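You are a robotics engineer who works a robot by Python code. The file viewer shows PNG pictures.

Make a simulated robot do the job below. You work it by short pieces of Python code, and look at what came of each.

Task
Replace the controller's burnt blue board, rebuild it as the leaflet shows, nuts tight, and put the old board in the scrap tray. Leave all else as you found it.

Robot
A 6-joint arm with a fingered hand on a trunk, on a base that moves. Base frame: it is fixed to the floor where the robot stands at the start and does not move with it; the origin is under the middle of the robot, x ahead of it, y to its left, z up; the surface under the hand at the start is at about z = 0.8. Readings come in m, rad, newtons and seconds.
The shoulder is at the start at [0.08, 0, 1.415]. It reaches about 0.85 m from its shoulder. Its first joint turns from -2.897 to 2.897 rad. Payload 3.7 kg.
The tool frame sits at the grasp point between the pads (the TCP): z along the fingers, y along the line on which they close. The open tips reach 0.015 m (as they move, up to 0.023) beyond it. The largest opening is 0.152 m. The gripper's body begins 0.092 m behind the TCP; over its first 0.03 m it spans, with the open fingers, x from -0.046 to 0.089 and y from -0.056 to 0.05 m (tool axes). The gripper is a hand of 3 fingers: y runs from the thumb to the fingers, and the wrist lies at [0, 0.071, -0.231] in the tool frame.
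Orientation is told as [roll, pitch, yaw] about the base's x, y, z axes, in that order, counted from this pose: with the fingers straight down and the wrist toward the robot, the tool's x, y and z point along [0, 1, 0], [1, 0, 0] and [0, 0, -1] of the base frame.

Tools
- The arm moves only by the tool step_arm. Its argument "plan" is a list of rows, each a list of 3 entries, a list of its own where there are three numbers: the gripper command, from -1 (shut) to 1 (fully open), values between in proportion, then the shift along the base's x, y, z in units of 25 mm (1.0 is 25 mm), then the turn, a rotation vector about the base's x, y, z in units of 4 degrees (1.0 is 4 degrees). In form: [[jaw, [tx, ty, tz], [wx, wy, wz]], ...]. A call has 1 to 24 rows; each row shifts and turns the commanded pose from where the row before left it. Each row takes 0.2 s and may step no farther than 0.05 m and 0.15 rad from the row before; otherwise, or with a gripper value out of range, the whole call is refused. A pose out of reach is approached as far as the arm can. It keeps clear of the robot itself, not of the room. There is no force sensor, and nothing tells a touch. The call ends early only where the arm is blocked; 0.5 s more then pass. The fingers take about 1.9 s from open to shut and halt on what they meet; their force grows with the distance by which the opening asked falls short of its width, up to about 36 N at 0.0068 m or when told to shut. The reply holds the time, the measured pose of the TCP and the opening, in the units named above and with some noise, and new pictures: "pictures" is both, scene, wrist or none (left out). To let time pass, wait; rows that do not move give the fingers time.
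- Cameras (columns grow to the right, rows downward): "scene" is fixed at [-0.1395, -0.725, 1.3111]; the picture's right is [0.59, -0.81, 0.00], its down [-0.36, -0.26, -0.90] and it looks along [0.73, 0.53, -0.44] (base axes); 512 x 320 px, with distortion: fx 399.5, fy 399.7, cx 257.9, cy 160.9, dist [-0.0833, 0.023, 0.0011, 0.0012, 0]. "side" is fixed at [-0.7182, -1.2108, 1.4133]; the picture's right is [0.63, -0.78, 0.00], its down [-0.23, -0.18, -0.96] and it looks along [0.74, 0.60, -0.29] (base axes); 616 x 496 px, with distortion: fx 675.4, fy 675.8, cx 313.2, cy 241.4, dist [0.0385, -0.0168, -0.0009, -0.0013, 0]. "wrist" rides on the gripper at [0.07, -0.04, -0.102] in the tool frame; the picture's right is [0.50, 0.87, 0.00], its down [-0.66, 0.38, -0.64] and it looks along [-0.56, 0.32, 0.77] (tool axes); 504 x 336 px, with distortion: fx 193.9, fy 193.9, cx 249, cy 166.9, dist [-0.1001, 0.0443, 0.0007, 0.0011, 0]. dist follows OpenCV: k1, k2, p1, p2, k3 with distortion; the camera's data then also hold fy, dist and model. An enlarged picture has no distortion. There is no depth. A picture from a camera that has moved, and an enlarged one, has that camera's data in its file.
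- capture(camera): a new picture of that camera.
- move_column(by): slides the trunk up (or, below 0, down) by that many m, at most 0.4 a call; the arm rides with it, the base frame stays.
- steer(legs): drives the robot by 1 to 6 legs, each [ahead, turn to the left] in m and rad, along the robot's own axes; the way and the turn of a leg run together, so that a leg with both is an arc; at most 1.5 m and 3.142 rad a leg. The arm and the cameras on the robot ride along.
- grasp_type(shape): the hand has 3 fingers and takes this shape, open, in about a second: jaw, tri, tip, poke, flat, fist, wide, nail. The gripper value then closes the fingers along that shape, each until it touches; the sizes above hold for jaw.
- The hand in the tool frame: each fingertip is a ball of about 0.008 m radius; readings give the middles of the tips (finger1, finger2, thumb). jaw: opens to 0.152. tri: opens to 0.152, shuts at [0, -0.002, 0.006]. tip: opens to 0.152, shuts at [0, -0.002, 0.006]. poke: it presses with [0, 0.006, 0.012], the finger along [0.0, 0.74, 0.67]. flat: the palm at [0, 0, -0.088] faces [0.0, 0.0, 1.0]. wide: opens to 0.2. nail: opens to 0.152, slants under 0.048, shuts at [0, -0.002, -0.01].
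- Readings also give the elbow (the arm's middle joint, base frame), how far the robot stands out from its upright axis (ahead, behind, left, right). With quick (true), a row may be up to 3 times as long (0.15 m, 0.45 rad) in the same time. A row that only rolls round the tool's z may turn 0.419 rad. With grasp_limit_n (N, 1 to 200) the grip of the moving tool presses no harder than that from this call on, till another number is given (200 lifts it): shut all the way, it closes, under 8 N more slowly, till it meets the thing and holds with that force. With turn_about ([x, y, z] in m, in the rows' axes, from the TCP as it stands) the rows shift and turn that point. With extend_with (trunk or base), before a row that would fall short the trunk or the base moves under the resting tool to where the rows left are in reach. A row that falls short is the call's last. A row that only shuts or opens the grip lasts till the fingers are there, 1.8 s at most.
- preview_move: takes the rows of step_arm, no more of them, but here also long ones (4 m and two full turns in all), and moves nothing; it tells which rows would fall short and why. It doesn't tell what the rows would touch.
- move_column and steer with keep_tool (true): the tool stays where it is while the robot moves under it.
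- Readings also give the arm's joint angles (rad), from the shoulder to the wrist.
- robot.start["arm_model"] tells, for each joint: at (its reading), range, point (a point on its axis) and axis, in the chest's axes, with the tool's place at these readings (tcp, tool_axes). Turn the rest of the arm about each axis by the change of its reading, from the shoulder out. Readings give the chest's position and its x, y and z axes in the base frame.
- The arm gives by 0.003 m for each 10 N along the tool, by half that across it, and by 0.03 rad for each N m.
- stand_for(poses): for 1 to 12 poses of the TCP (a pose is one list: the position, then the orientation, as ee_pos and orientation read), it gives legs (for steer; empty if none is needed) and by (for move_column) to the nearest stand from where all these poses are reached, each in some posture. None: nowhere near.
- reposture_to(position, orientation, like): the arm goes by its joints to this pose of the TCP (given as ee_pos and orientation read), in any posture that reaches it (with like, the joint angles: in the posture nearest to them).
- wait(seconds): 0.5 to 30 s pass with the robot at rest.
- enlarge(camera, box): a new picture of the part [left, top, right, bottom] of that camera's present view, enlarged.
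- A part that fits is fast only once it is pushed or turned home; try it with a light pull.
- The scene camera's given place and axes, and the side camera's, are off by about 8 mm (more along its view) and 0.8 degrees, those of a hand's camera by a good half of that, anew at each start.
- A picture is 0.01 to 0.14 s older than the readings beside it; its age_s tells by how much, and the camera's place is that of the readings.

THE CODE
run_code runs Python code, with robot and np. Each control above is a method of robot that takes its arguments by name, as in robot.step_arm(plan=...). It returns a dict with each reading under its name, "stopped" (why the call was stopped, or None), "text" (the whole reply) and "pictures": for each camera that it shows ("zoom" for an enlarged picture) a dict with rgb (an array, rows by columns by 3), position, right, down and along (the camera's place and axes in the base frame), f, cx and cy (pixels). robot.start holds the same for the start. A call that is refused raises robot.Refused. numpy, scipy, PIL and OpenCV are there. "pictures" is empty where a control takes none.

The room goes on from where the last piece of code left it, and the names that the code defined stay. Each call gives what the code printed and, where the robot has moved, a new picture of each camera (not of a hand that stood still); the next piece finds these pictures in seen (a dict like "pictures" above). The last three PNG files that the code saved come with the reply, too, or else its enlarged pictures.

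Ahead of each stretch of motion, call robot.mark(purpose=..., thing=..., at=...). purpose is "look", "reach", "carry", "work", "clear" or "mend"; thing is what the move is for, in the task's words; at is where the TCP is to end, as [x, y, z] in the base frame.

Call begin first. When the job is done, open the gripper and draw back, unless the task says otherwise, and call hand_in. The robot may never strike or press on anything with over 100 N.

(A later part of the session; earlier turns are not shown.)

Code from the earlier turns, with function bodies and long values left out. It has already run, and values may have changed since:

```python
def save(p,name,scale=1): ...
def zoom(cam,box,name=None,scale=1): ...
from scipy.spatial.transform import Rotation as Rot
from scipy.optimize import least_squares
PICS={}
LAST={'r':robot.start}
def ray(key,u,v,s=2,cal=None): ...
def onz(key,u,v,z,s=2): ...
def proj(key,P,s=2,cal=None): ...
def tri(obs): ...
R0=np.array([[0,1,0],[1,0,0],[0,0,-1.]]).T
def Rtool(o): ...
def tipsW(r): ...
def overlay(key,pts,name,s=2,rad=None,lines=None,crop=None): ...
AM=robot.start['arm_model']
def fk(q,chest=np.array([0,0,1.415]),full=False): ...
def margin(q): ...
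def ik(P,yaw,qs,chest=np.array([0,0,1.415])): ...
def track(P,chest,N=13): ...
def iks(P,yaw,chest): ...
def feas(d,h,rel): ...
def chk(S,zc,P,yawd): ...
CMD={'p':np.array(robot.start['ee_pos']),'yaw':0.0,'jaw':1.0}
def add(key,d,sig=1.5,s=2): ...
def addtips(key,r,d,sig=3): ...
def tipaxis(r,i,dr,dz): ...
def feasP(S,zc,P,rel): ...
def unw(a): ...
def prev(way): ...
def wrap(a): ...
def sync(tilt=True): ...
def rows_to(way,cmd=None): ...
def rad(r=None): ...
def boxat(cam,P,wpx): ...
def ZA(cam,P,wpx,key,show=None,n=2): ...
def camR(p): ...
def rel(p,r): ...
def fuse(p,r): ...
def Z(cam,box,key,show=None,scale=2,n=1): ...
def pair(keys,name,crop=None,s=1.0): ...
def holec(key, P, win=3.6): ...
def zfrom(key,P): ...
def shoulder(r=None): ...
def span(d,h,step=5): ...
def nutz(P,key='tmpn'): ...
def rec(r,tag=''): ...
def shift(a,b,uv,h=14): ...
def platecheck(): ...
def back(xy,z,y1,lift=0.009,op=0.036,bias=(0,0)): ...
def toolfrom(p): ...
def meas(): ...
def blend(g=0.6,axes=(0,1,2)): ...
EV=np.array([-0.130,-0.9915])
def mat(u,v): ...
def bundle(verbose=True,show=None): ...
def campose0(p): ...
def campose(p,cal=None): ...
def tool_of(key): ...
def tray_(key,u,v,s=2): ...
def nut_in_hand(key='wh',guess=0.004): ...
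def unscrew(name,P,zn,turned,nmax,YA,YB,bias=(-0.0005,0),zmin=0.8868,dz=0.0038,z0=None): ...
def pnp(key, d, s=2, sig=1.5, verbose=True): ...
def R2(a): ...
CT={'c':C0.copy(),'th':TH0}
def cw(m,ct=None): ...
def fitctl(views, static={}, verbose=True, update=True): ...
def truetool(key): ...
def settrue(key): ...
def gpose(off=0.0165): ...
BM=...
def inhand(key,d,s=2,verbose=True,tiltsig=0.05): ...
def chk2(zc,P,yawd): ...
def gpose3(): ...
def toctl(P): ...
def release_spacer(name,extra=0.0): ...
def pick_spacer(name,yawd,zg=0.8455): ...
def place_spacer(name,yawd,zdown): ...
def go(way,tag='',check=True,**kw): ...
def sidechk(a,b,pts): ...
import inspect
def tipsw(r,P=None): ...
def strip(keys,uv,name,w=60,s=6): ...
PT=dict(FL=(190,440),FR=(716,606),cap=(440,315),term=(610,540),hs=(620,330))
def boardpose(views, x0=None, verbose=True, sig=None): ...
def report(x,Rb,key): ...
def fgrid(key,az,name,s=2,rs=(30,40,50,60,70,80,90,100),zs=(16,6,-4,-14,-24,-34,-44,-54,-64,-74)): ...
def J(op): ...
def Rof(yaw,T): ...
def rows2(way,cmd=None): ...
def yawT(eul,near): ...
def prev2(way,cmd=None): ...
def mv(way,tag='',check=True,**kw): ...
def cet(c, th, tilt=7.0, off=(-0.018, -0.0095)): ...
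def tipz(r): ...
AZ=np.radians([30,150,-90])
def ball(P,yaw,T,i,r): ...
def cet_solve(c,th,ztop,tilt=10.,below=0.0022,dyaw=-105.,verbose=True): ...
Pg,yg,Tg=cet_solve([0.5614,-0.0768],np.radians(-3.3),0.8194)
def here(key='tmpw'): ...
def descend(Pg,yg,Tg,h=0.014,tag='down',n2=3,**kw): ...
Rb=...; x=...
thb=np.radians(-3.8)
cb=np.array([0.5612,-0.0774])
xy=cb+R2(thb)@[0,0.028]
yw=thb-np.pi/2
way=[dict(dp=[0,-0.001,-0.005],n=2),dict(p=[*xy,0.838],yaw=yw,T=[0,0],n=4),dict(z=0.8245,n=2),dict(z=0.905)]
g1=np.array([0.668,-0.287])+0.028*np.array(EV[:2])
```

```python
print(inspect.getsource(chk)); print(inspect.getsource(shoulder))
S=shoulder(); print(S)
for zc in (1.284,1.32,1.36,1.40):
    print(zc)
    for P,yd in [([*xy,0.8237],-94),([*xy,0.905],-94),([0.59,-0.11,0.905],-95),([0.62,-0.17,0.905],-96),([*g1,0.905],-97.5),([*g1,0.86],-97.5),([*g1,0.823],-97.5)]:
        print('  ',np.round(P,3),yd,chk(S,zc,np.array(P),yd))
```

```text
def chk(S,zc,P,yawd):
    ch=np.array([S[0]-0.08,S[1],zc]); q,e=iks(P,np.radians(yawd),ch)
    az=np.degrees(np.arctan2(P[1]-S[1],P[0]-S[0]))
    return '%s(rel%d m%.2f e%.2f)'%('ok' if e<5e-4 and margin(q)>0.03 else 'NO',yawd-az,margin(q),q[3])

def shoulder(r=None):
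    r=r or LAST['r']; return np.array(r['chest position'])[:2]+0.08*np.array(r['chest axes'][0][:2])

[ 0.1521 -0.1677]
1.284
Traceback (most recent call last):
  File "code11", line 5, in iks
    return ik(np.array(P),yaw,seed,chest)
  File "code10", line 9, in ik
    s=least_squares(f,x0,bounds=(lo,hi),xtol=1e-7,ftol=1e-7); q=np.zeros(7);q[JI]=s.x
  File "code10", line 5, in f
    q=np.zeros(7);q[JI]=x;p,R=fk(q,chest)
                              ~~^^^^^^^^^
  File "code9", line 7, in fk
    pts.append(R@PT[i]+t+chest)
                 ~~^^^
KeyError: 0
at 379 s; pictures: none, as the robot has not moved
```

```python
print(robot.start['arm_model'])
import types
names=set()
for k,f in list(globals().items()):
    if isinstance(f,types.FunctionType):
        def walk(c):
            yield from c.co_names
            for z in c.co_consts:
                if isinstance(z,types.CodeType): yield from walk(z)
        for n in set(walk(f.__code__)):
            if n in ('AZ','T','P','E','x','Rb','xy','yw','S','PT','way','ball','here','report','strip','descend','Pg','Tg','yg','g1','cb','thb','ks','Tp','r') and n in globals(): names.add((k,n))
print(sorted(names))
```

```text
{'at': [0.86429, 1.26641, 0.0, 0.19513, -0.54402, -1.90799, -0.92886], 'range': [[-2.86234, 2.86234], [-1.15192, 2.16421], [0.0, 0.0], [0.03491, 2.56563], [-2.86234, 2.86234], [-2.00713, 0.95993], [-3.00197, 3.00197]], 'point': [[0.08, 0.0003, 0.0983], [0.08, 0.0002, 0.0001], [0.1434, -0.0741, -0.0306], [0.2982, -0.2554, -0.0687], [0.3497, -0.3158, -0.1127], [0.4646, -0.4504, -0.1321], [0.4196, -0.4504, -0.1857]], 'axis': [[0.0, -0.0002, -1.0], [-0.7606, -0.6492, 0.0001], [0.0, 0.0, 0.0], [-0.7606, -0.6492, 0.0001], [0.6454, -0.7561, -0.1089], [-0.6142, -0.5984, 0.5145], [-0.6421, 0.0, -0.7666]], 'slides':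 [False, False, False, False, False, False, False], 'tcp': [0.3941, -0.4504, -0.3627], 'tool_axes': [[0.0003, 1.0, -0.0003], [1.0, -0.0003, 0.0009], [0.0009, -0.0003, -1.0]]}
[('ball', 'AZ'), ('boardpose', 'T'), ('boardpose', 'x'), ('bundle', 'T'), ('bundle', 'x'), ('cet_solve', 'T'), ('cet_solve', 'ball'), ('cet_solve', 'x'), ('chk2', 'S'), ('descend', 'here'), ('fitctl', 'x'), ('fk', 'PT'), ('fk', 'T'), ('fuse', 'T'), ('ik', 'T'), ('ik', 'x'), ('inhand', 'T'), ('inhand', 'x'), ('nut_in_hand', 'T'), ('pnp', 'T'), ('pnp', 'x'), ('rel', 'T'), ('tipsW', 'T'), ('tipsw', 'T'), ('toolfrom', 'T'), ('truetool', 'T')]
at 379 s; pictures: none, as the robot has not moved
```

```python
PTB=PT; PT=np.array(AM['point'])
print(fk(np.array(LAST['r']['joint angles']),np.array([0,0,1.284]))[0])
for zc in (1.284,1.32,1.36,1.40):
    print(zc)
    for P,yd in [([*xy,0.8237],-94),([*xy,0.905],-94),([0.59,-0.11,0.905],-95),([0.62,-0.17,0.905],-96),([*g1,0.905],-97.5),([*g1,0.86],-97.5),([*g1,0.823],-97.5)]:
        print('  ',np.round(P,3),yd,chk(S,zc,np.array(P),yd))
```

```text
[0.4544 0.151  0.8334]
1.284
   [ 0.563 -0.049  0.824] -94 ok(rel-110 m0.23 e1.63)
   [ 0.563 -0.049  0.905] -94 NO(rel-110 m0.03 e1.80)
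   [ 0.59  -0.11   0.905] -95 NO(rel-102 m-0.01 e1.69)
   [ 0.62  -0.17   0.905] -96 NO(rel-95 m-0.01 e1.52)
   [ 0.664 -0.315  0.905] -97.5 ok(rel-81 m0.04 e0.97)
   [ 0.664 -0.315  0.86 ] -97.5 ok(rel-81 m0.16 e0.83)
   [ 0.664 -0.315  0.823] -97.5 ok(rel-81 m0.28 e0.65)
1.32
   [ 0.563 -0.049  0.824] -94 ok(rel-110 m0.32 e1.53)
   [ 0.563 -0.049  0.905] -94 ok(rel-110 m0.11 e1.73)
   [ 0.59  -0.11   0.905] -95 ok(rel-102 m0.07 e1.62)
   [ 0.62  -0.17   0.905] -96 ok(rel-95 m0.06 e1.45)
   [ 0.664 -0.315  0.905] -97.5 ok(rel-81 m0.13 e0.86)
   [ 0.664 -0.315  0.86 ] -97.5 ok(rel-81 m0.28 e0.65)
   [ 0.664 -0.315  0.823] -97.5 NO(rel-81 m0.20 e0.24)
1.36
   [ 0.563 -0.049  0.824] -94 ok(rel-110 m0.44 e1.39)
   [ 0.563 -0.049  0.905] -94 ok(rel-110 m0.21 e1.64)
   [ 0.59  -0.11   0.905] -95 ok(rel-102 m0.17 e1.53)
   [ 0.62  -0.17   0.905] -96 ok(rel-95 m0.16 e1.35)
   [ 0.664 -0.315  0.905] -97.5 ok(rel-81 m0.26 e0.68)
   [ 0.664 -0.315  0.86 ] -97.5 NO(rel-81 m0.20 e0.24)
   [ 0.664 -0.315  0.823] -97.5 NO(rel-81 m0.20 e0.24)
1.4
   [ 0.563 -0.049  0.824] -94 ok(rel-110 m0.56 e1.23)
   [ 0.563 -0.049  0.905] -94 ok(rel-110 m0.32 e1.53)
   [ 0.59  -0.11   0.905] -95 ok(rel-102 m0.27 e1.42)
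   [ 0.62  -0.17   0.905] -96 ok(rel-95 m0.27 e1.22)
   [ 0.664 -0.315  0.905] -97.5 NO(rel-81 m0.20 e0.24)
   [ 0.664 -0.315  0.86 ] -97.5 NO(rel-81 m0.20 e0.24)
   [ 0.664 -0.315  0.823] -97.5 NO(rel-81 m0.20 e0.24)
at 379 s; pictures: none, as the robot has not moved
```

```python
robot.mark(purpose='mend',thing='burnt blue board',at=[float(xy[0]),float(xy[1]),0.8237])
r=mv([dict(dp=[0,-0.001,-0.0045],n=2),dict(jaw=J(0.172),n=1)],'set back')
print(r['clock'])
Z('side',[245,238,325,302],'si_e0'); sidechk('si_c8','si_e0',PTB)
```

```text
set back t=382.7 [0.5462, -0.0839, 0.8305] [-0.149, -0.081, -1.876] open 0.1733    vs CMD mm [ 1.4 -0.8 -1.5] yaw 0.002 T [ 0.004 -0.004] rad [94.3 94.2 94.4] [-0.4 -0.5 -0.4]
382.7
{'FL': [-1.87, 0.03, 0.91], 'FR': [-0.31, 1.99, 0.94], 'cap': [1.02, 1.03, 1.0], 'term': [-2.26, 1.03, 0.93], 'hs': [-0.08, 1.93, 0.96]}
at 383 s; pictures: scene, wrist, side, 884_zoom.png
```

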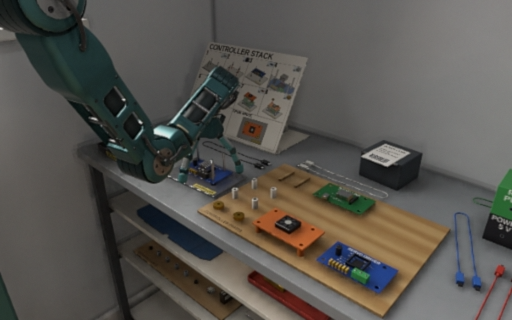

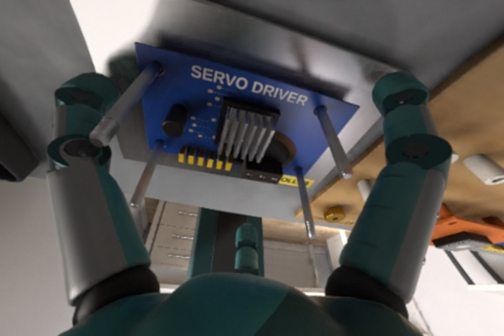

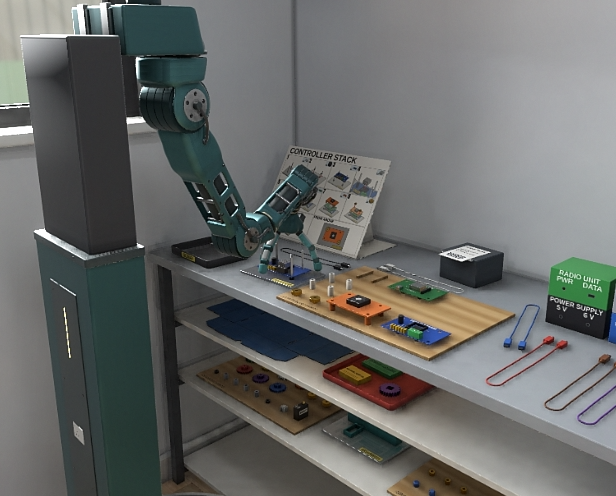

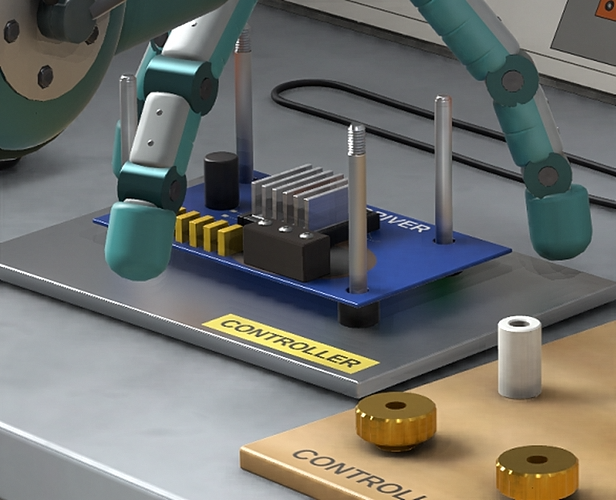

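```python
Pg=np.r_[xy,0.8241]
r=mv([dict(p=[*xy,0.840],yaw=yw,T=[0,0],n=5,ease=True),dict(z=0.836,jaw=J(0.108),n=3)],'swing')
P,y,T=here(); e=P-CMD['p']; print(e*1e3,y-CMD['yaw'],T)
Z('wrist',[60,20,420,260],'w_e1','b.png')
Z('side',[245,238,325,302],'si_e1','a.png')
```

```text
swing t=384.8 [0.564, -0.0491, 0.8351] [-0.006, 0.0, -1.636] open 0.1236    vs CMD mm [ 0.9  0.4 -0.9] yaw 0.001 T [0.    0.006] rad [65.2 64.4 73.5] [6.4 6.1 6.7]
[ 0.4479  0.9789 -1.1641] 0.0012822278410751231 [-0.      0.0062]
at 385 s; pictures: scene, wrist, side, b.png, a.png
```

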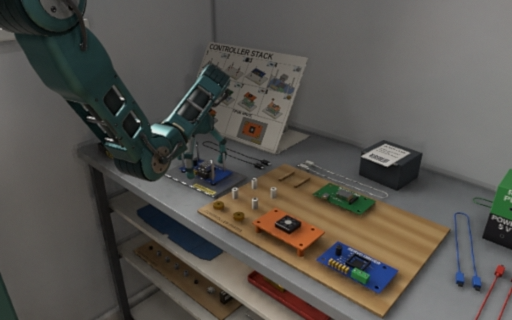

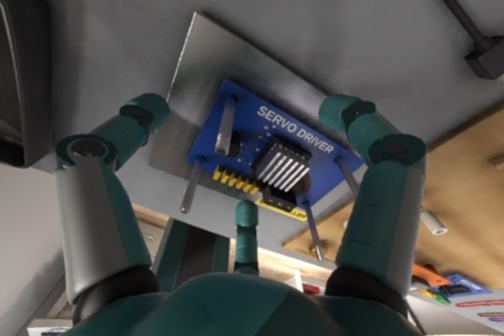

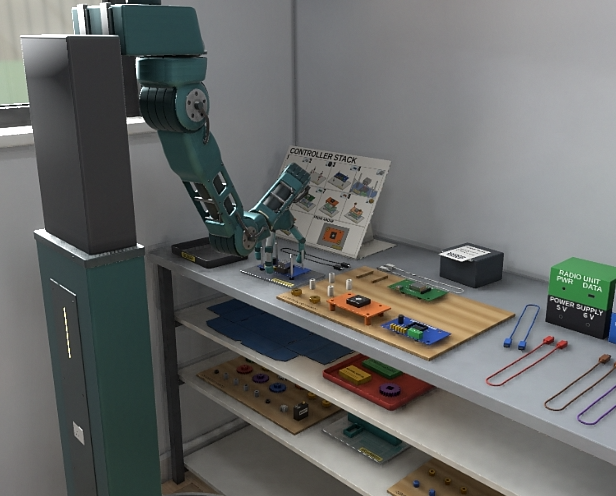

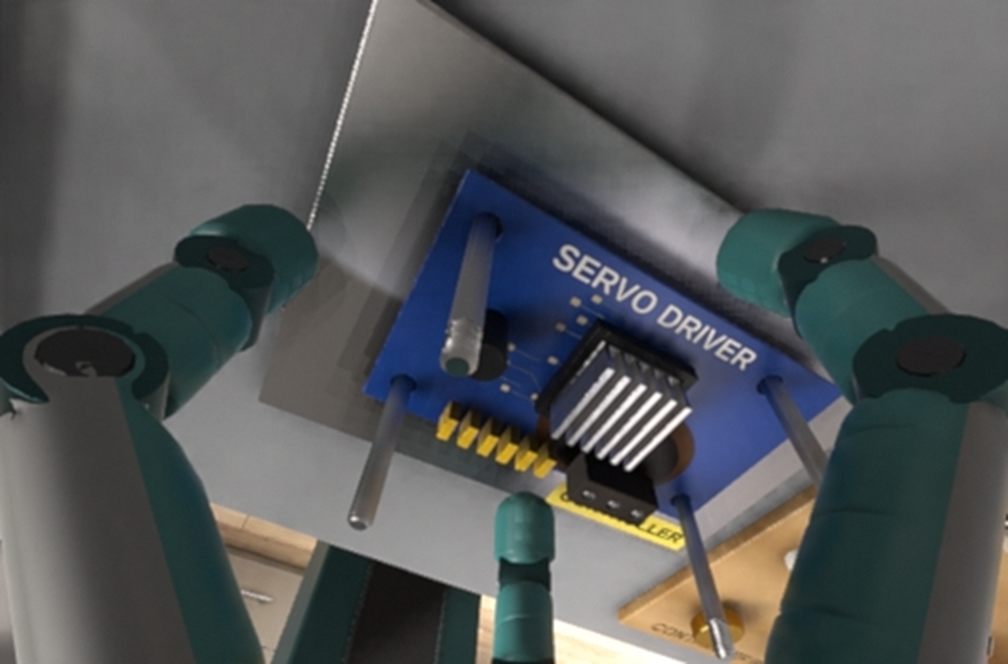

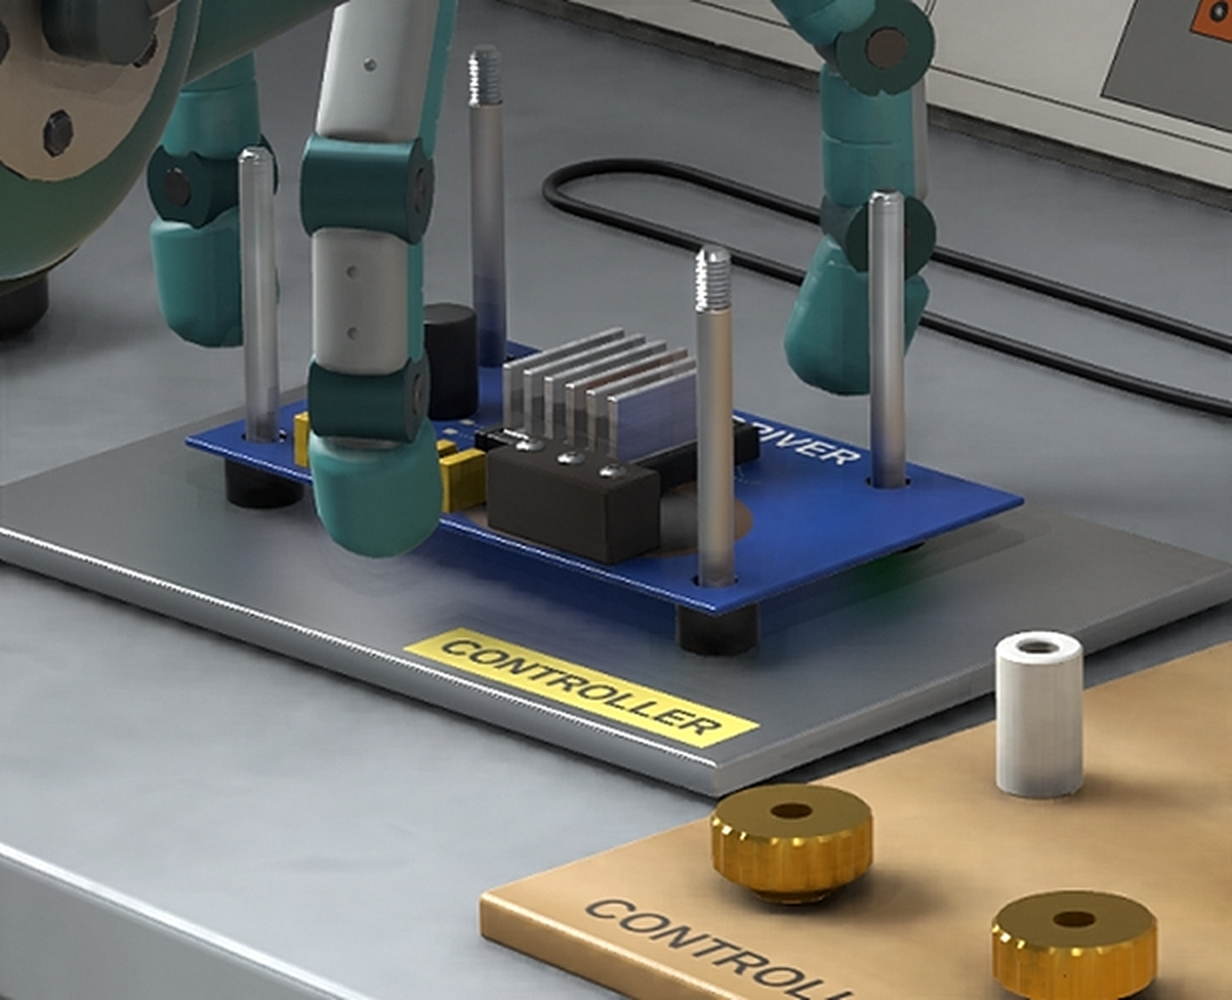

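```python
r=mv([dict(p=Pg-np.array([0.0004,0.0007,-0.0010]),T=[0,-0.004],n=3)],'down')
P,y,T=here(); print((P-Pg)*1e3,y-yw,T)
Z('wrist',[120,60,420,260],'w_e2','b.png')
Z('side',[245,238,325,302],'si_e2','a.png')
```

```text
down t=386.1 [0.5631, -0.0498, 0.8239] [0.002, 0.007, -1.635] open 0.1061    vs CMD mm [ 0.4  0.4 -1.2] yaw 0.002 T [0.007 0.002] rad [62.  62.7 61.1] [6.2 6.1 5.8]
[-0.4569 -0.3551  0.2677] 0.001527709151321055 [ 0.0061 -0.001 ]
at 386 s; pictures: scene, wrist, side, b.png, a.png
```

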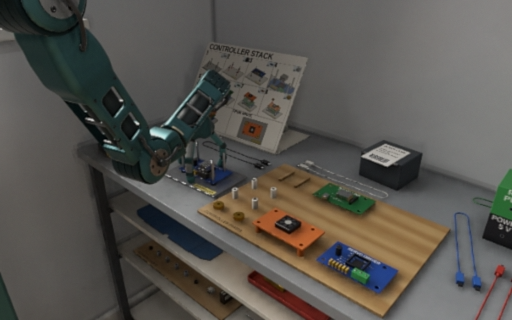

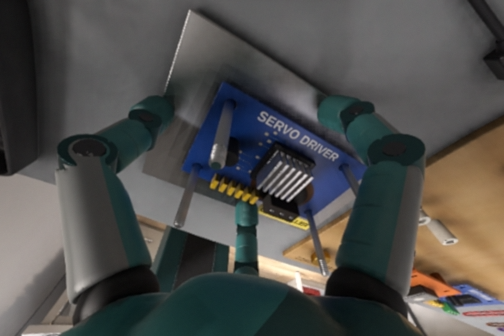

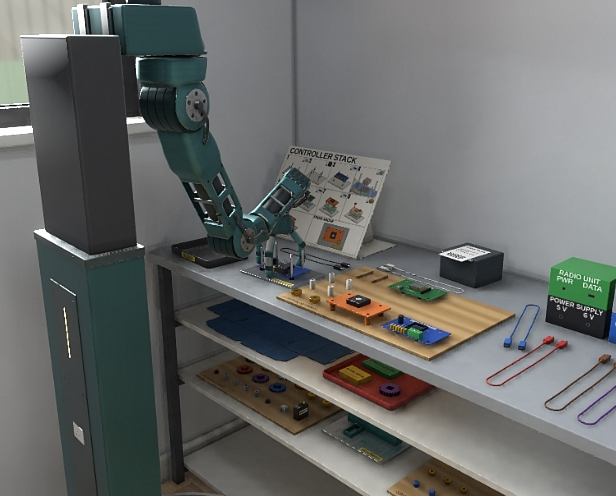

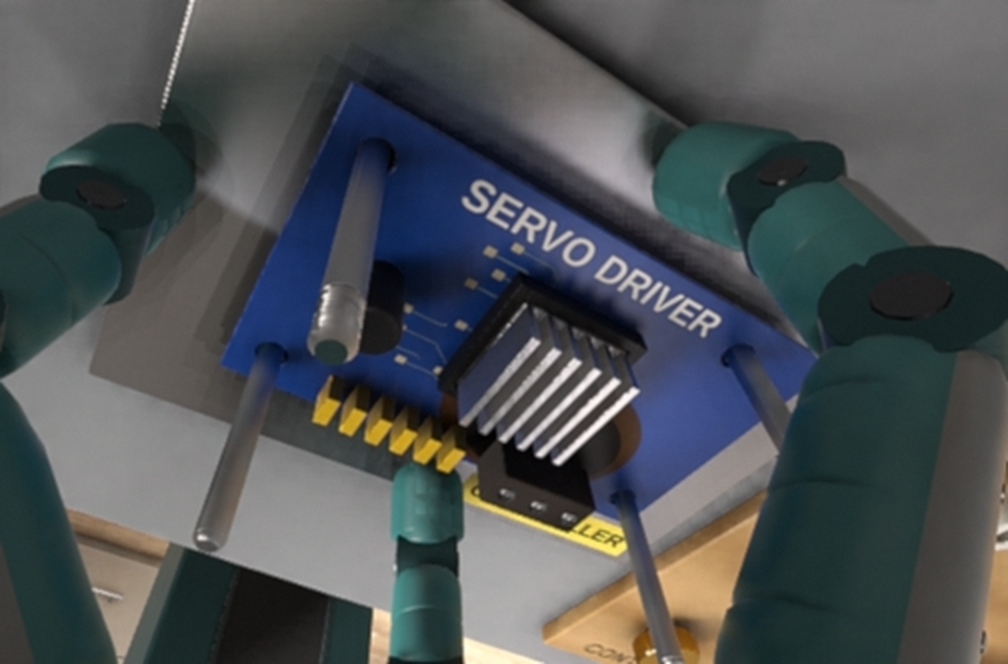

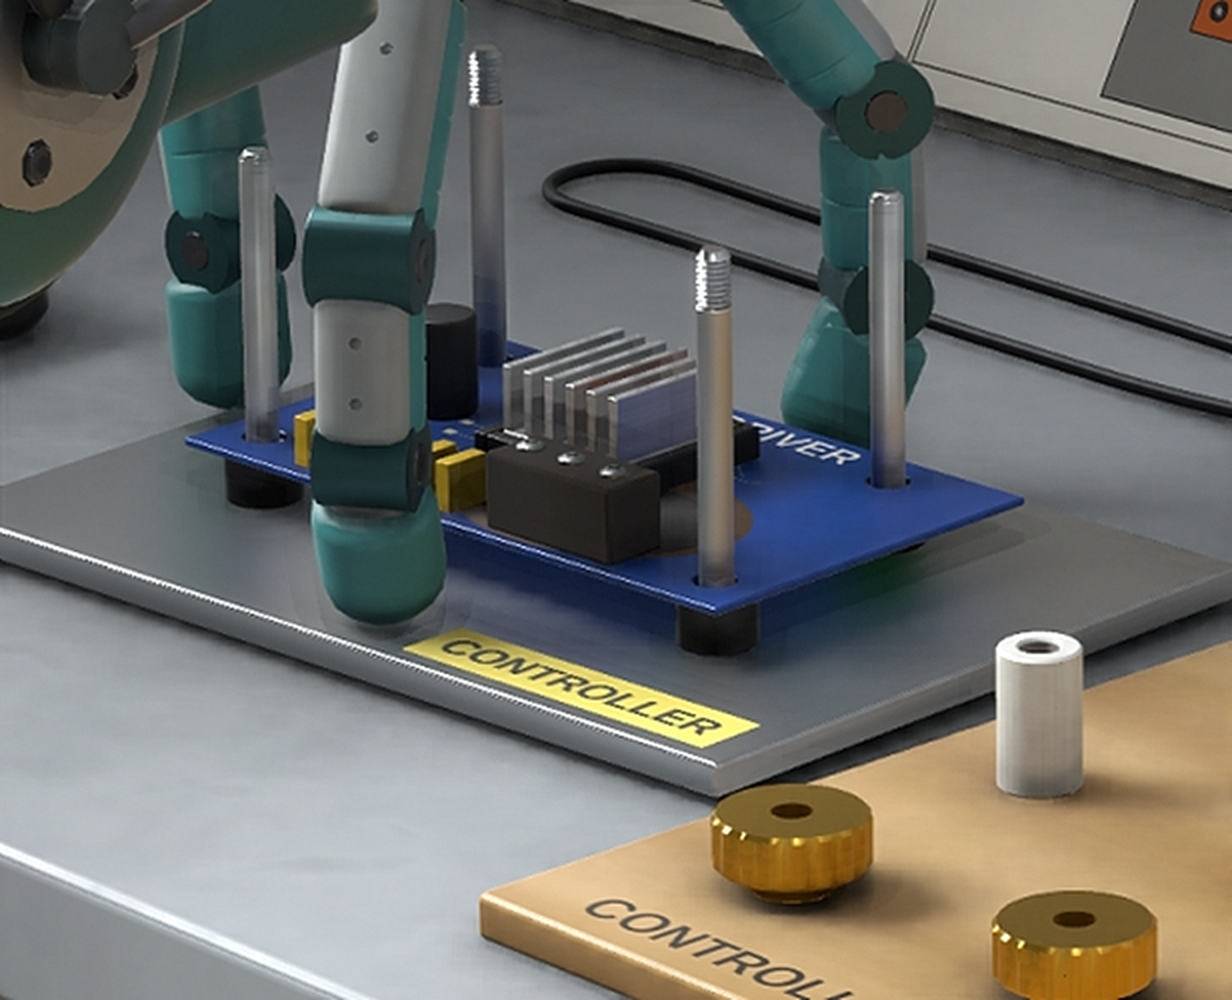

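```python
r=mv([dict(jaw=J(0.080),n=1),dict(n=3)],'close',grasp_limit_n=6)
P,y,T=here(); print((P-Pg)*1e3,y-yw,T,r['fingertips'])
Z('wrist',[120,60,420,260],'w_e3','b.png')
Z('side',[245,238,325,302],'si_e3','a.png')
sidechk('si_e2','si_e3',dict(FL=(190,440),FR=(716,606),BR=(1015,497),term=(610,540),hs=(620,330)))
```

```text
close t=388.2 [0.5632, -0.0502, 0.8241] [0.002, 0.007, -1.635] open 0.0809    vs CMD mm [ 0.5 -0.  -1. ] yaw 0.002 T [0.007 0.002] rad [50.5 49.4 48.1] [6.9 6.2 7.7]
[-0.3614 -0.7694  0.4757] 0.0012637345719794801 [ 0.0058 -0.0011] [[0.0434, 0.0258, 0.0069], [-0.0424, 0.0253, 0.0062], [-0.0001, -0.0481, 0.0077]]
{'FL': [4.08, -7.17, 0.82], 'FR': [1.94, -1.12, 0.89], 'BR': [-6.61, -0.05, 0.81], 'term': [-1.96, -4.07, 0.78], 'hs': [-7.98, -7.03, 0.3]}
at 388 s; pictures: scene, wrist, side, b.png, a.png
```

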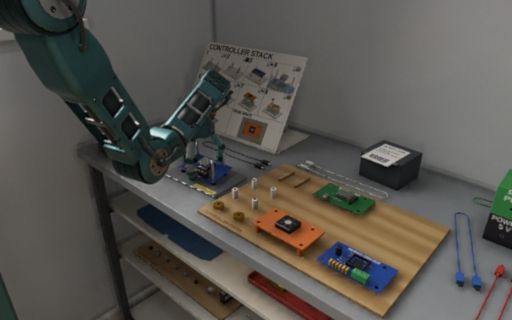

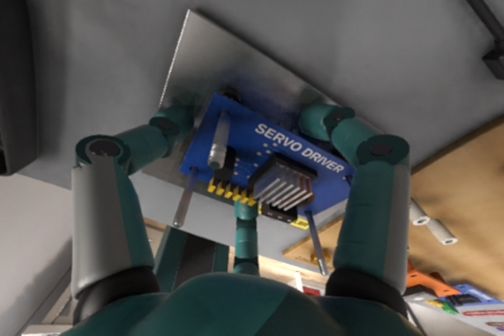

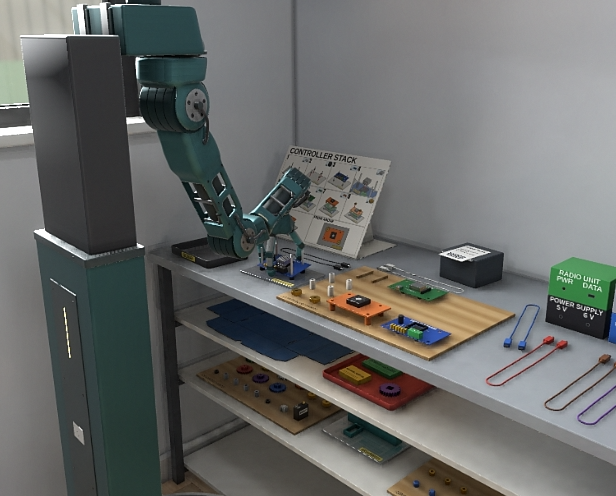

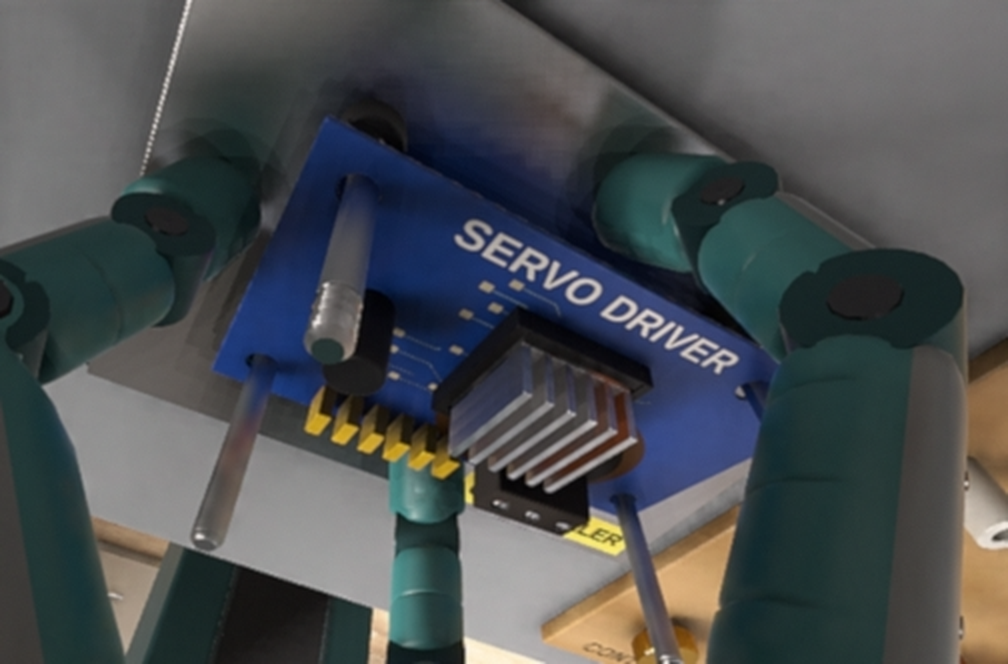

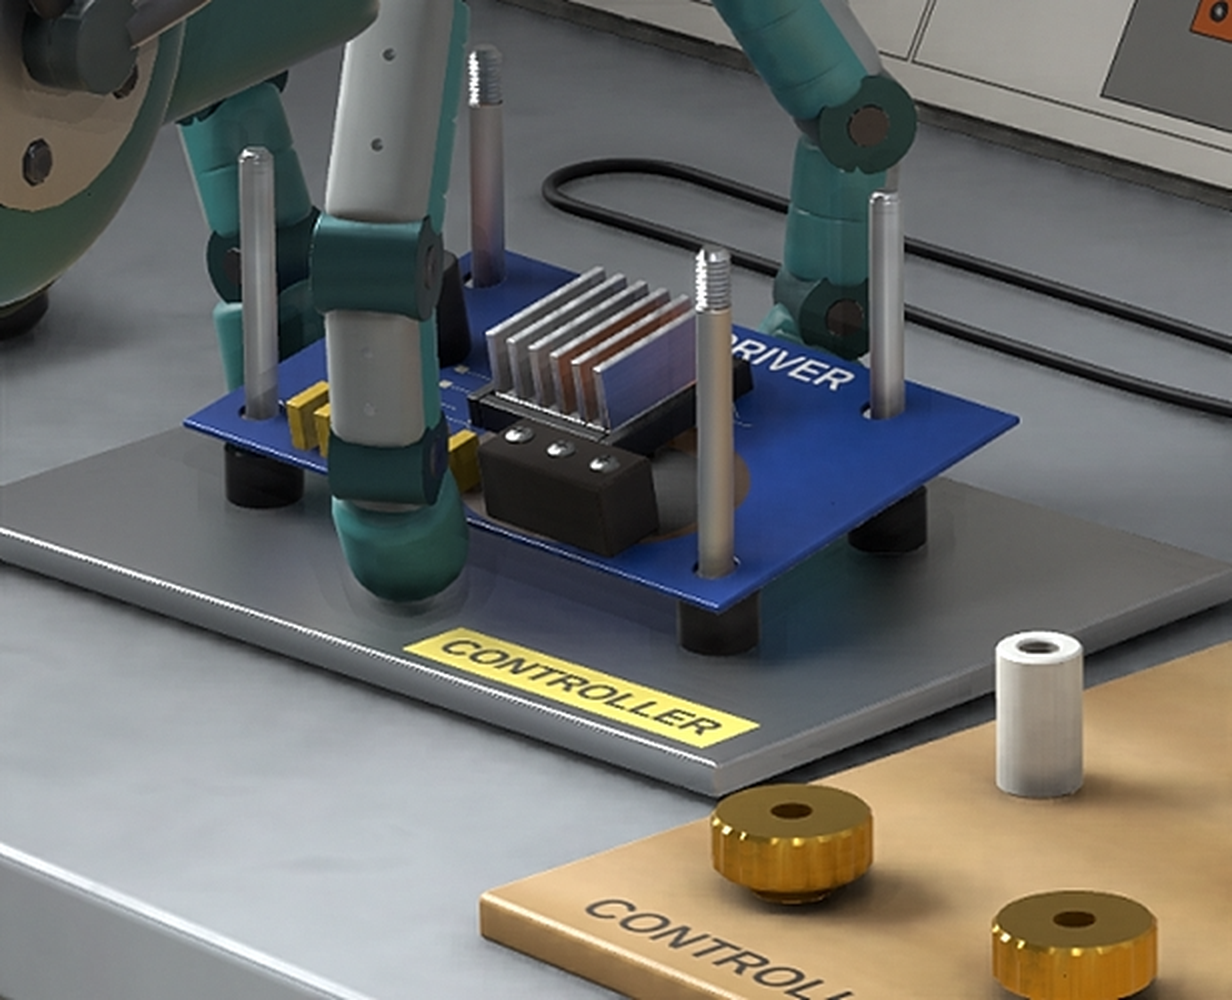

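```python
def ends_solve(c,th,ztop,off=(-0.030,-0.005),dyaw=-115.,hout=-0.0020,hB=0.0075,xB=-0.035,verbose=True):
    yaw=th+np.radians(dyaw); Rm=R2(th); c=np.array(c[:2]); Pxy=c+Rm@np.array(off)
    def loc(v):
        P=np.r_[Pxy,v[0]]; return [np.r_[Rm.T@(B[:2]-c),B[2]-ztop] for B in (ball(P,yaw,v[1:3],i,v[3+i]) for i in range(3))]
    def e(v):
        A,B,C=loc(v); return np.r_[A[1]+0.065+0.009,C[1]-0.065-0.0085,B[0]-xB+0.008,A[2]-hout,C[2]-hout,B[2]-hB]
    v=least_squares(e,[ztop+0.01,0,0.15,0.086,0.015,0.086],x_scale=1e-3).x
    if verbose: print('TCP',np.r_[Pxy,v[0]].round(4),'T',v[1:3].round(3),'r',(v[3:]*1e3).round(1),'balls',(np.array(loc(v))*1e3).round(1).tolist())
    return np.r_[Pxy,v[0]],yaw,v[1:3]
for off in [(-0.030,-0.005),(-0.029,-0.003)]: Pg,yg,Tg=ends_solve([0.5614,-0.0770],np.radians(-3.6),0.8194,off=off)
def finger_pts(P,yaw,T,i,r):
    # rough centre line of a wide-open finger: (height above the ball, radius relative to the ball)
    R=Rof(yaw,T).as_matrix()@R0; hs=np.linspace(0,0.075,16); dr=np.interp(hs,[0,0.019,0.054,0.075],[0.003,0.001,-0.008-(r-0.078)*0.35,-0.023-(r-0.078)*0.6])
    return np.array([P+R@np.array([(r+d)*np.cos(AZ[i]),(r+d)*np.sin(AZ[i]),tipz(r)-h]) for h,d in zip(hs,dr)])
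def postgap(P,yaw,T,rs):
    out={}
    for i in (0,2):
        F=finger_pts(P,yaw,T,i,rs[i])
        for n in ('pFL','pFR','pBL','pBR'):
            q=cw(n); d=np.hypot(np.linalg.norm(F[:,:2]-q[:2],axis=1),np.maximum(F[:,2]-q[2],0)).min()-0.003-0.0125
            if d<0.015: out[(i,n)]=round(d*1e3,1)
    return out
print(postgap(Pg,yg,Tg,[0.085,0,0.083]),postgap(Pg,yg,Tg,[0.094,0,0.094]))
prev2([dict(z=0.846),dict(p=[Pg[0],Pg[1],0.848],yaw=yg,T=Tg),dict(p=Pg),dict(z=0.91)])
robot.mark(purpose='mend',thing='burnt blue board',at=Pg.tolist())
r=mv([dict(jaw=J(o),n=1) for o in (0.086,0.091,0.097)]+[dict(jaw=J(0.112),dp=[0,0,0.003],n=2)],'let down')
Z('side',[245,238,325,302],'si_e4','a.png')
sidechk('si_e2','si_e4',dict(FL=(190,440),FR=(716,606),BR=(1015,497),term=(610,540),hs=(620,330)))
```

```text
TCP [ 0.5311 -0.0801  0.8304] T [-0.012  0.195] r [84.  12.1 86.8] balls [[16.3, -74.0, -2.0], [-43.0, -6.2, 7.5], [5.0, 73.5, -2.0]]
TCP [ 0.5323 -0.0782  0.8303] T [0.001 0.193] r [86.6 13.1 84.5] balls [[19.0, -74.0, -2.0], [-43.0, -4.2, 7.5], [5.0, 73.5, -2.0]]
{(0, 'pBR'): np.float64(4.5), (2, 'pBL'): np.float64(3.4)} {(0, 'pBR'): np.float64(8.5), (2, 'pBL'): np.float64(2.9)}
9 every row is in reach
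fingertips at the last pose, as now bent (base frame): [[0.557, -0.121, 0.898], [0.482, -0.08, 0.912], [0.554, -0.036, 0.898]]
let down t=390.9 [0.5619, -0.0499, 0.8273] [0.002, 0.007, -1.635] open 0.1121    vs CMD mm [-0.8  0.3 -0.8] yaw 0.002 T [0.007 0.002] rad [64.6 63.4 63.4] [6.4 6.1 5.8]
{'FL': [4.07, -7.16, 0.81], 'FR': [1.96, -1.11, 0.89], 'BR': [-12.0, -2.0, 0.8], 'term': [-1.84, -4.21, 0.86], 'hs': [-7.92, -6.99, 0.3]}
at 391 s; pictures: scene, wrist, side, a.png
```

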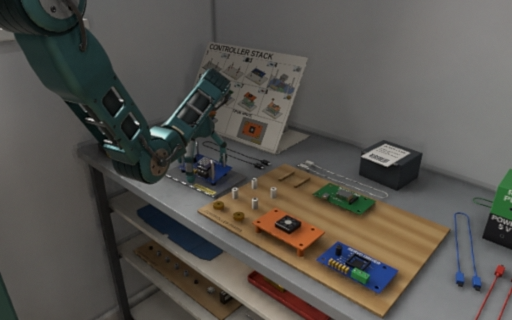

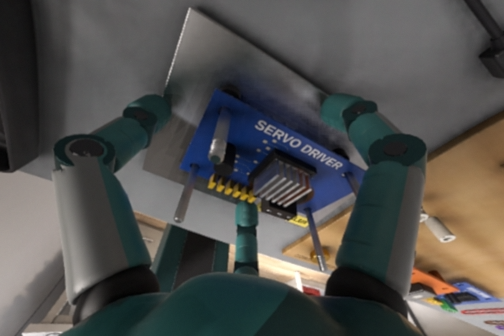

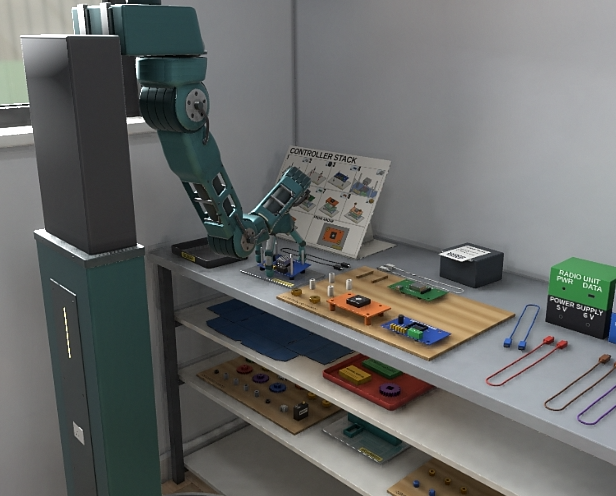

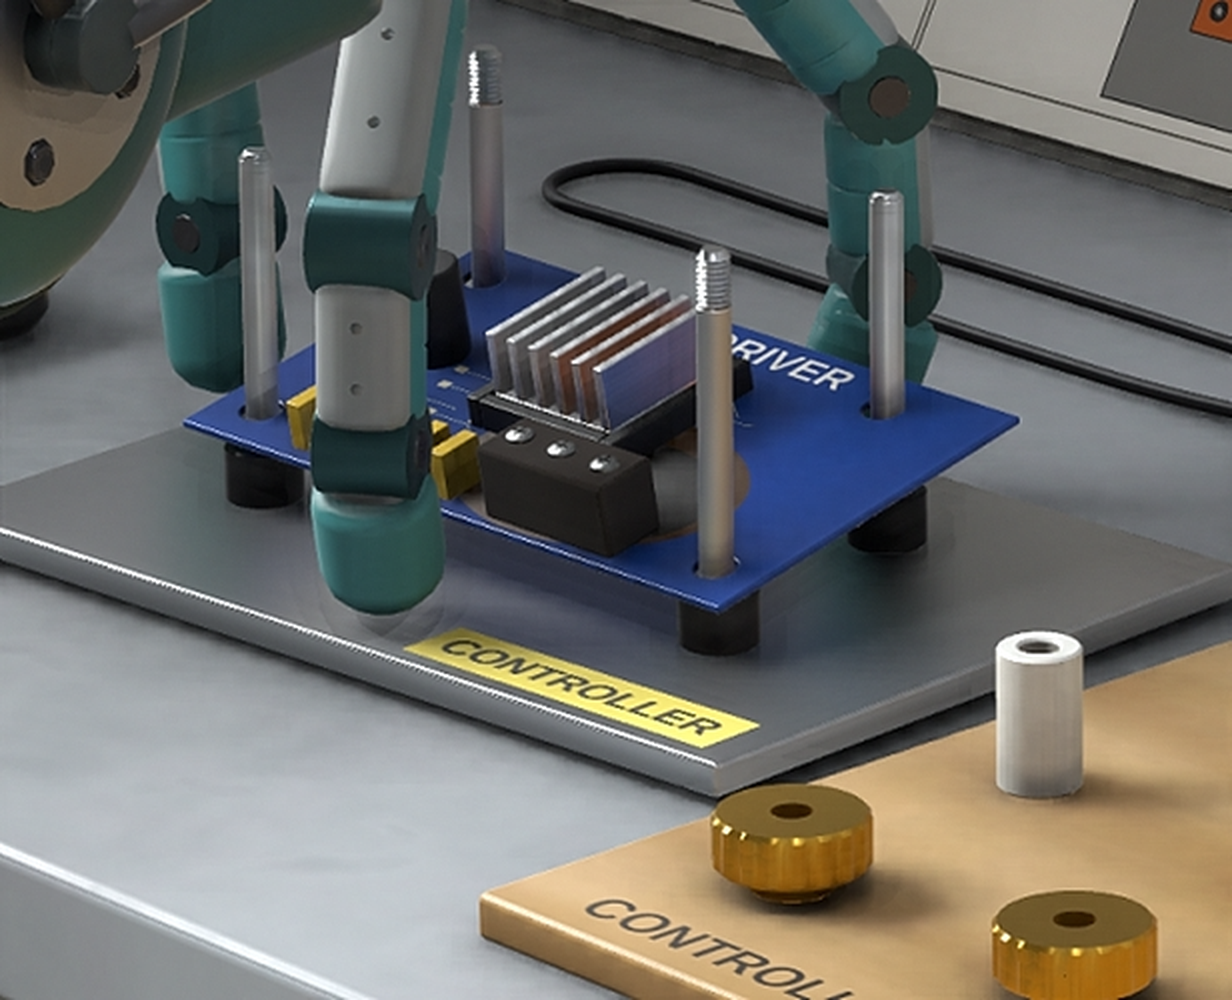

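```python
Z('wrist',[120,60,420,260],'w_e4','b.png')
ZA('scene',np.r_[CT['c'],0.83],86,'sc_e4','c.png')
```

```text
at 391 s; pictures: b.png, c.png
```

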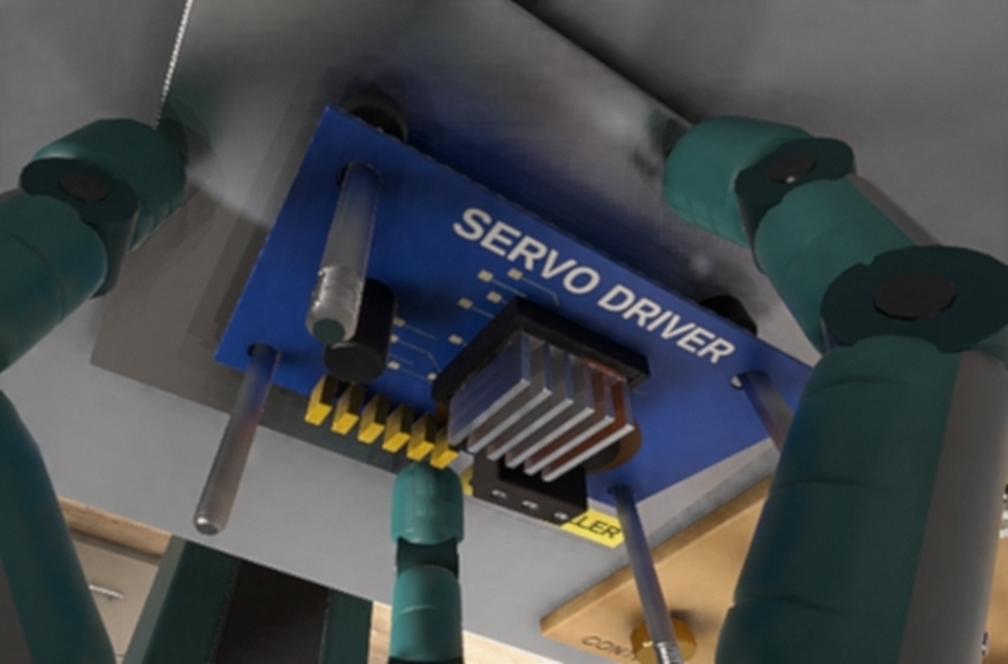

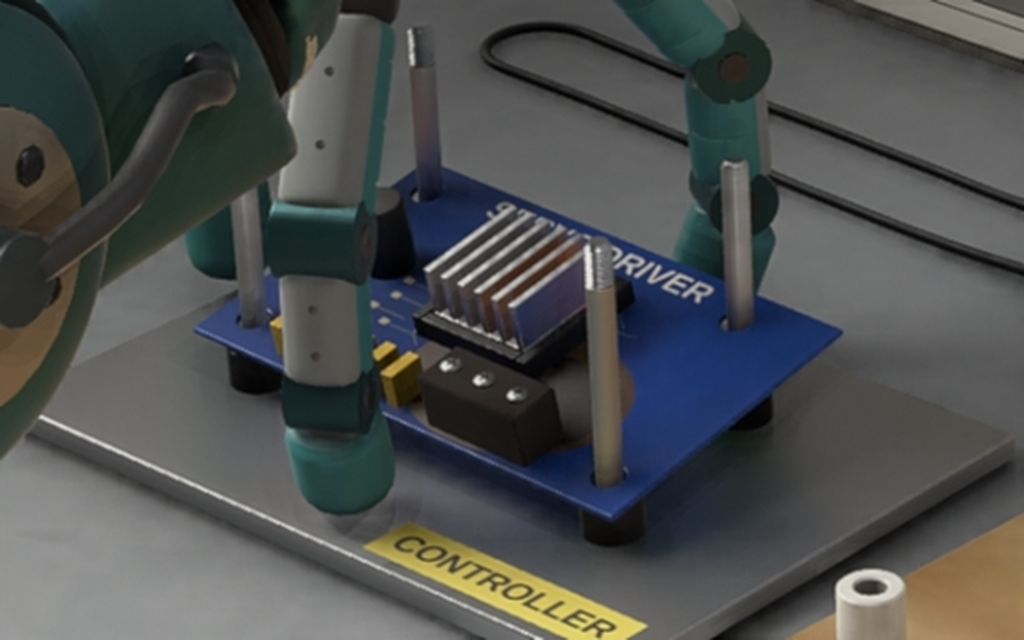

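```python
xb,Rb=boardpose({'si_e4':dict(cFL=(184,420),cFR=(719,608),cBR=(1020,418)),'sc_e4':dict(cFL=(193,329),cFR=(612,515),cBR=(843,331)),'w_e4':dict(cBL=(328,105),cFL=(216,359),hBL=(357,178),hFL=(264,352))})
report(xb,Rb,'w_e4')
def ends3(c,Rb,off=(-0.029,-0.004),dyaw=-115.,hout=-0.004,hB=0.0075,xB=-0.035,verbose=True):
    # hand pose relative to the board (board frame), then put into the world
    P,yaw,T=ends_solve([0,0],0.,0.,off=off,dyaw=dyaw,hout=hout,hB=hB,xB=xB,verbose=verbose)
    Rh=Rot.from_matrix(Rb)*Rof(yaw,T); y,Tw=yawT(Rh.as_euler('xyz'),CMD['yaw'])
    return np.array(c[:3])+Rb@P,y,Tw
Pg,yg,Tg=ends3(xb,Rb); print(Pg,np.degrees(yg),Tg)
for i,rr in enumerate([0.086,0.013,0.086]): print(ball(Pg,yg,Tg,i,rr))
print(postgap(Pg,yg,Tg,[0.085,0,0.083]),postgap(Pg,yg,Tg,[0.094,0,0.094]))
# path check: outer tips against the tilted board and the posts
def boardgap(B,c,Rb):
    q=Rb.T@(B-c[:3]); d=np.maximum(np.abs(q)-[0.0375,0.065,0],0); return np.linalg.norm(d)-0.012
way=[dict(z=0.853,jaw=J(0.176),n=4),dict(p=[Pg[0],Pg[1],0.855],yaw=yg,T=Tg,n=5),dict(p=Pg,n=3)]
for s in rows2(way)[1][3:]:
    print(s['p'].round(3),[round(boardgap(ball(s['p'],s['yaw'],s['T'],i,0.096),xb,Rb)*1e3,1) for i in range(3)],postgap(s['p'],s['yaw'],s['T'],[0.096]*3))
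prev2(way)
```

```text
centre [ 0.5614 -0.0763  0.828 ] rpy deg [  1.67 -11.03  -3.32] rms 1.2 sd [0.15 0.12 0.13 0.13 0.23 0.11]
hFL [ 0.5371 -0.0198  0.8242] [0.1 0.4]
hFR [ 0.5313 -0.1296  0.8211] [1.  0.4]
hBL [ 0.5916 -0.0229  0.8349] [-1.4  0.7]
hBR [ 0.5865 -0.1198  0.8321] [-0.5  0.7]
tips in board frame [[51.8, -7.4, -17.6], [-57.1, -4.9, 3.6], [-1.8, 89.1, -8.8]]
TCP [-0.029  -0.004   0.0104] T [-0.021  0.228] r [85.2 13.  85.7] balls [[17.7, -74.0, -4.0], [-43.0, -5.2, 7.5], [5.1, 73.5, -4.0]]
[ 0.5308 -0.0788  0.8325] -118.0921355367923 [0.0093 0.0353]
[ 0.5761 -0.1517  0.8257]
[ 0.5176 -0.0792  0.827 ]
[ 0.5711 -0.0029  0.8273]
{(0, 'pBR'): np.float64(12.1), (2, 'pBL'): np.float64(11.9)} {(2, 'pBL'): np.float64(12.2)}
[ 0.563 -0.05   0.853] [np.float64(37.5), np.float64(45.6), np.float64(49.7)] {}
[ 0.556 -0.056  0.853] [np.float64(28.1), np.float64(54.3), np.float64(43.8)] {}
[ 0.55  -0.062  0.854] [np.float64(19.0), np.float64(62.8), np.float64(37.3)] {}
[ 0.544 -0.067  0.854] [np.float64(11.3), np.float64(70.8), np.float64(30.5)] {(0, 'pBR'): np.float64(11.5)}
[ 0.537 -0.073  0.855] [np.float64(9.0), np.float64(78.3), np.float64(23.5)] {(0, 'pBR'): np.float64(14.2)}
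[ 0.531 -0.079  0.855] [np.float64(16.2), np.float64(85.2), np.float64(16.9)] {}
[ 0.531 -0.079  0.848] [np.float64(10.9), np.float64(82.5), np.float64(11.6)] {}
[ 0.531 -0.079  0.84 ] [np.float64(7.1), np.float64(80.3), np.float64(7.6)] {(2, 'pBL'): np.float64(13.8)}
[ 0.531 -0.079  0.833] [np.float64(5.7), np.float64(78.7), np.float64(5.9)] {(2, 'pBL'): np.float64(12.6)}
12 every row is in reach
fingertips at the last pose, as now bent (base frame): [[0.565, -0.134, 0.823], [0.467, -0.081, 0.827], [0.561, -0.023, 0.825]]
at 391 s; pictures: scene, wrist, side
```

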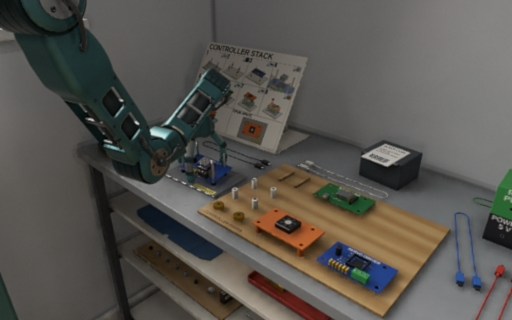

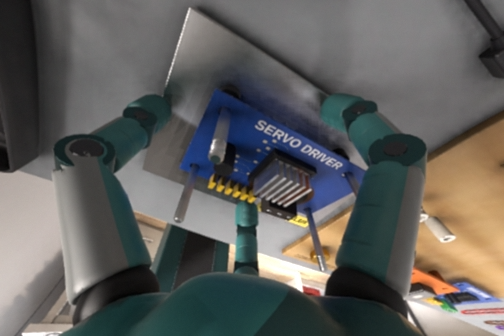

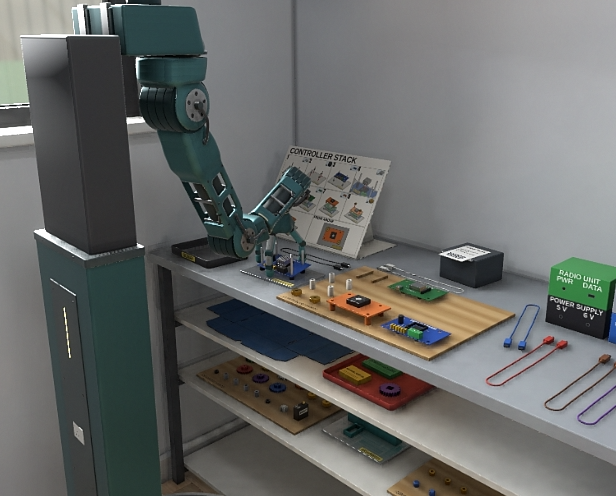

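```python
Pg,yg,Tg=ends3(xb,Rb,hout=-0.0032,hB=0.0072)
robot.mark(purpose='mend',thing='burnt blue board',at=Pg.tolist())
r=mv([dict(z=0.853,jaw=J(0.172),n=4),dict(p=[Pg[0],Pg[1],0.854],yaw=yg,T=Tg,n=5),dict(p=Pg+[0,0,0.011],n=2)],'swing',grasp_limit_n=8)
P,y,T=here(); e=P-CMD['p']; print('err',(e*1e3).round(1),y-yg,T-Tg)
r=mv([dict(p=Pg-0.8*e,n=3)],'down')
P,y,T=here(); print('true-goal',((P-Pg)*1e3).round(1),y-yg,T-Tg)
Z('side',[235,215,345,305],'si_f0','a.png')
Z('wrist',[60,0,440,253],'w_f0','b.png')
```

```text
TCP [-0.029  -0.004   0.0104] T [-0.019  0.208] r [85.2 13.1 85.7] balls [[18.0, -74.0, -3.2], [-43.0, -5.2, 7.2], [5.3, 73.5, -3.2]]
swing t=393.5 [0.5306, -0.0802, 0.8417] [-0.021, 0.008, -2.057] open 0.1712    vs CMD mm [-0.2 -1.4 -1.8] yaw 0.004 T [ 0.007 -0.   ] rad [94.1 94.  94.1] [0.  0.1 0.2]
err [-0.7 -0.9 -1.9] 0.004711834148046101 [ 0.0065 -0.0002]
down t=394.4 [0.5314, -0.0796, 0.8333] [-0.023, 0.008, -2.057] open 0.1712    vs CMD mm [ 0.  -1.5 -0.7] yaw 0.004 T [0.008 0.002] rad [94.1 94.  94.1] [0.  0.1 0.2]
true-goal [-0.7 -0.6  0.2] 0.0049409557130624115 [0.0074 0.0012]
at 394 s; pictures: scene, wrist, side, a.png, b.png
```

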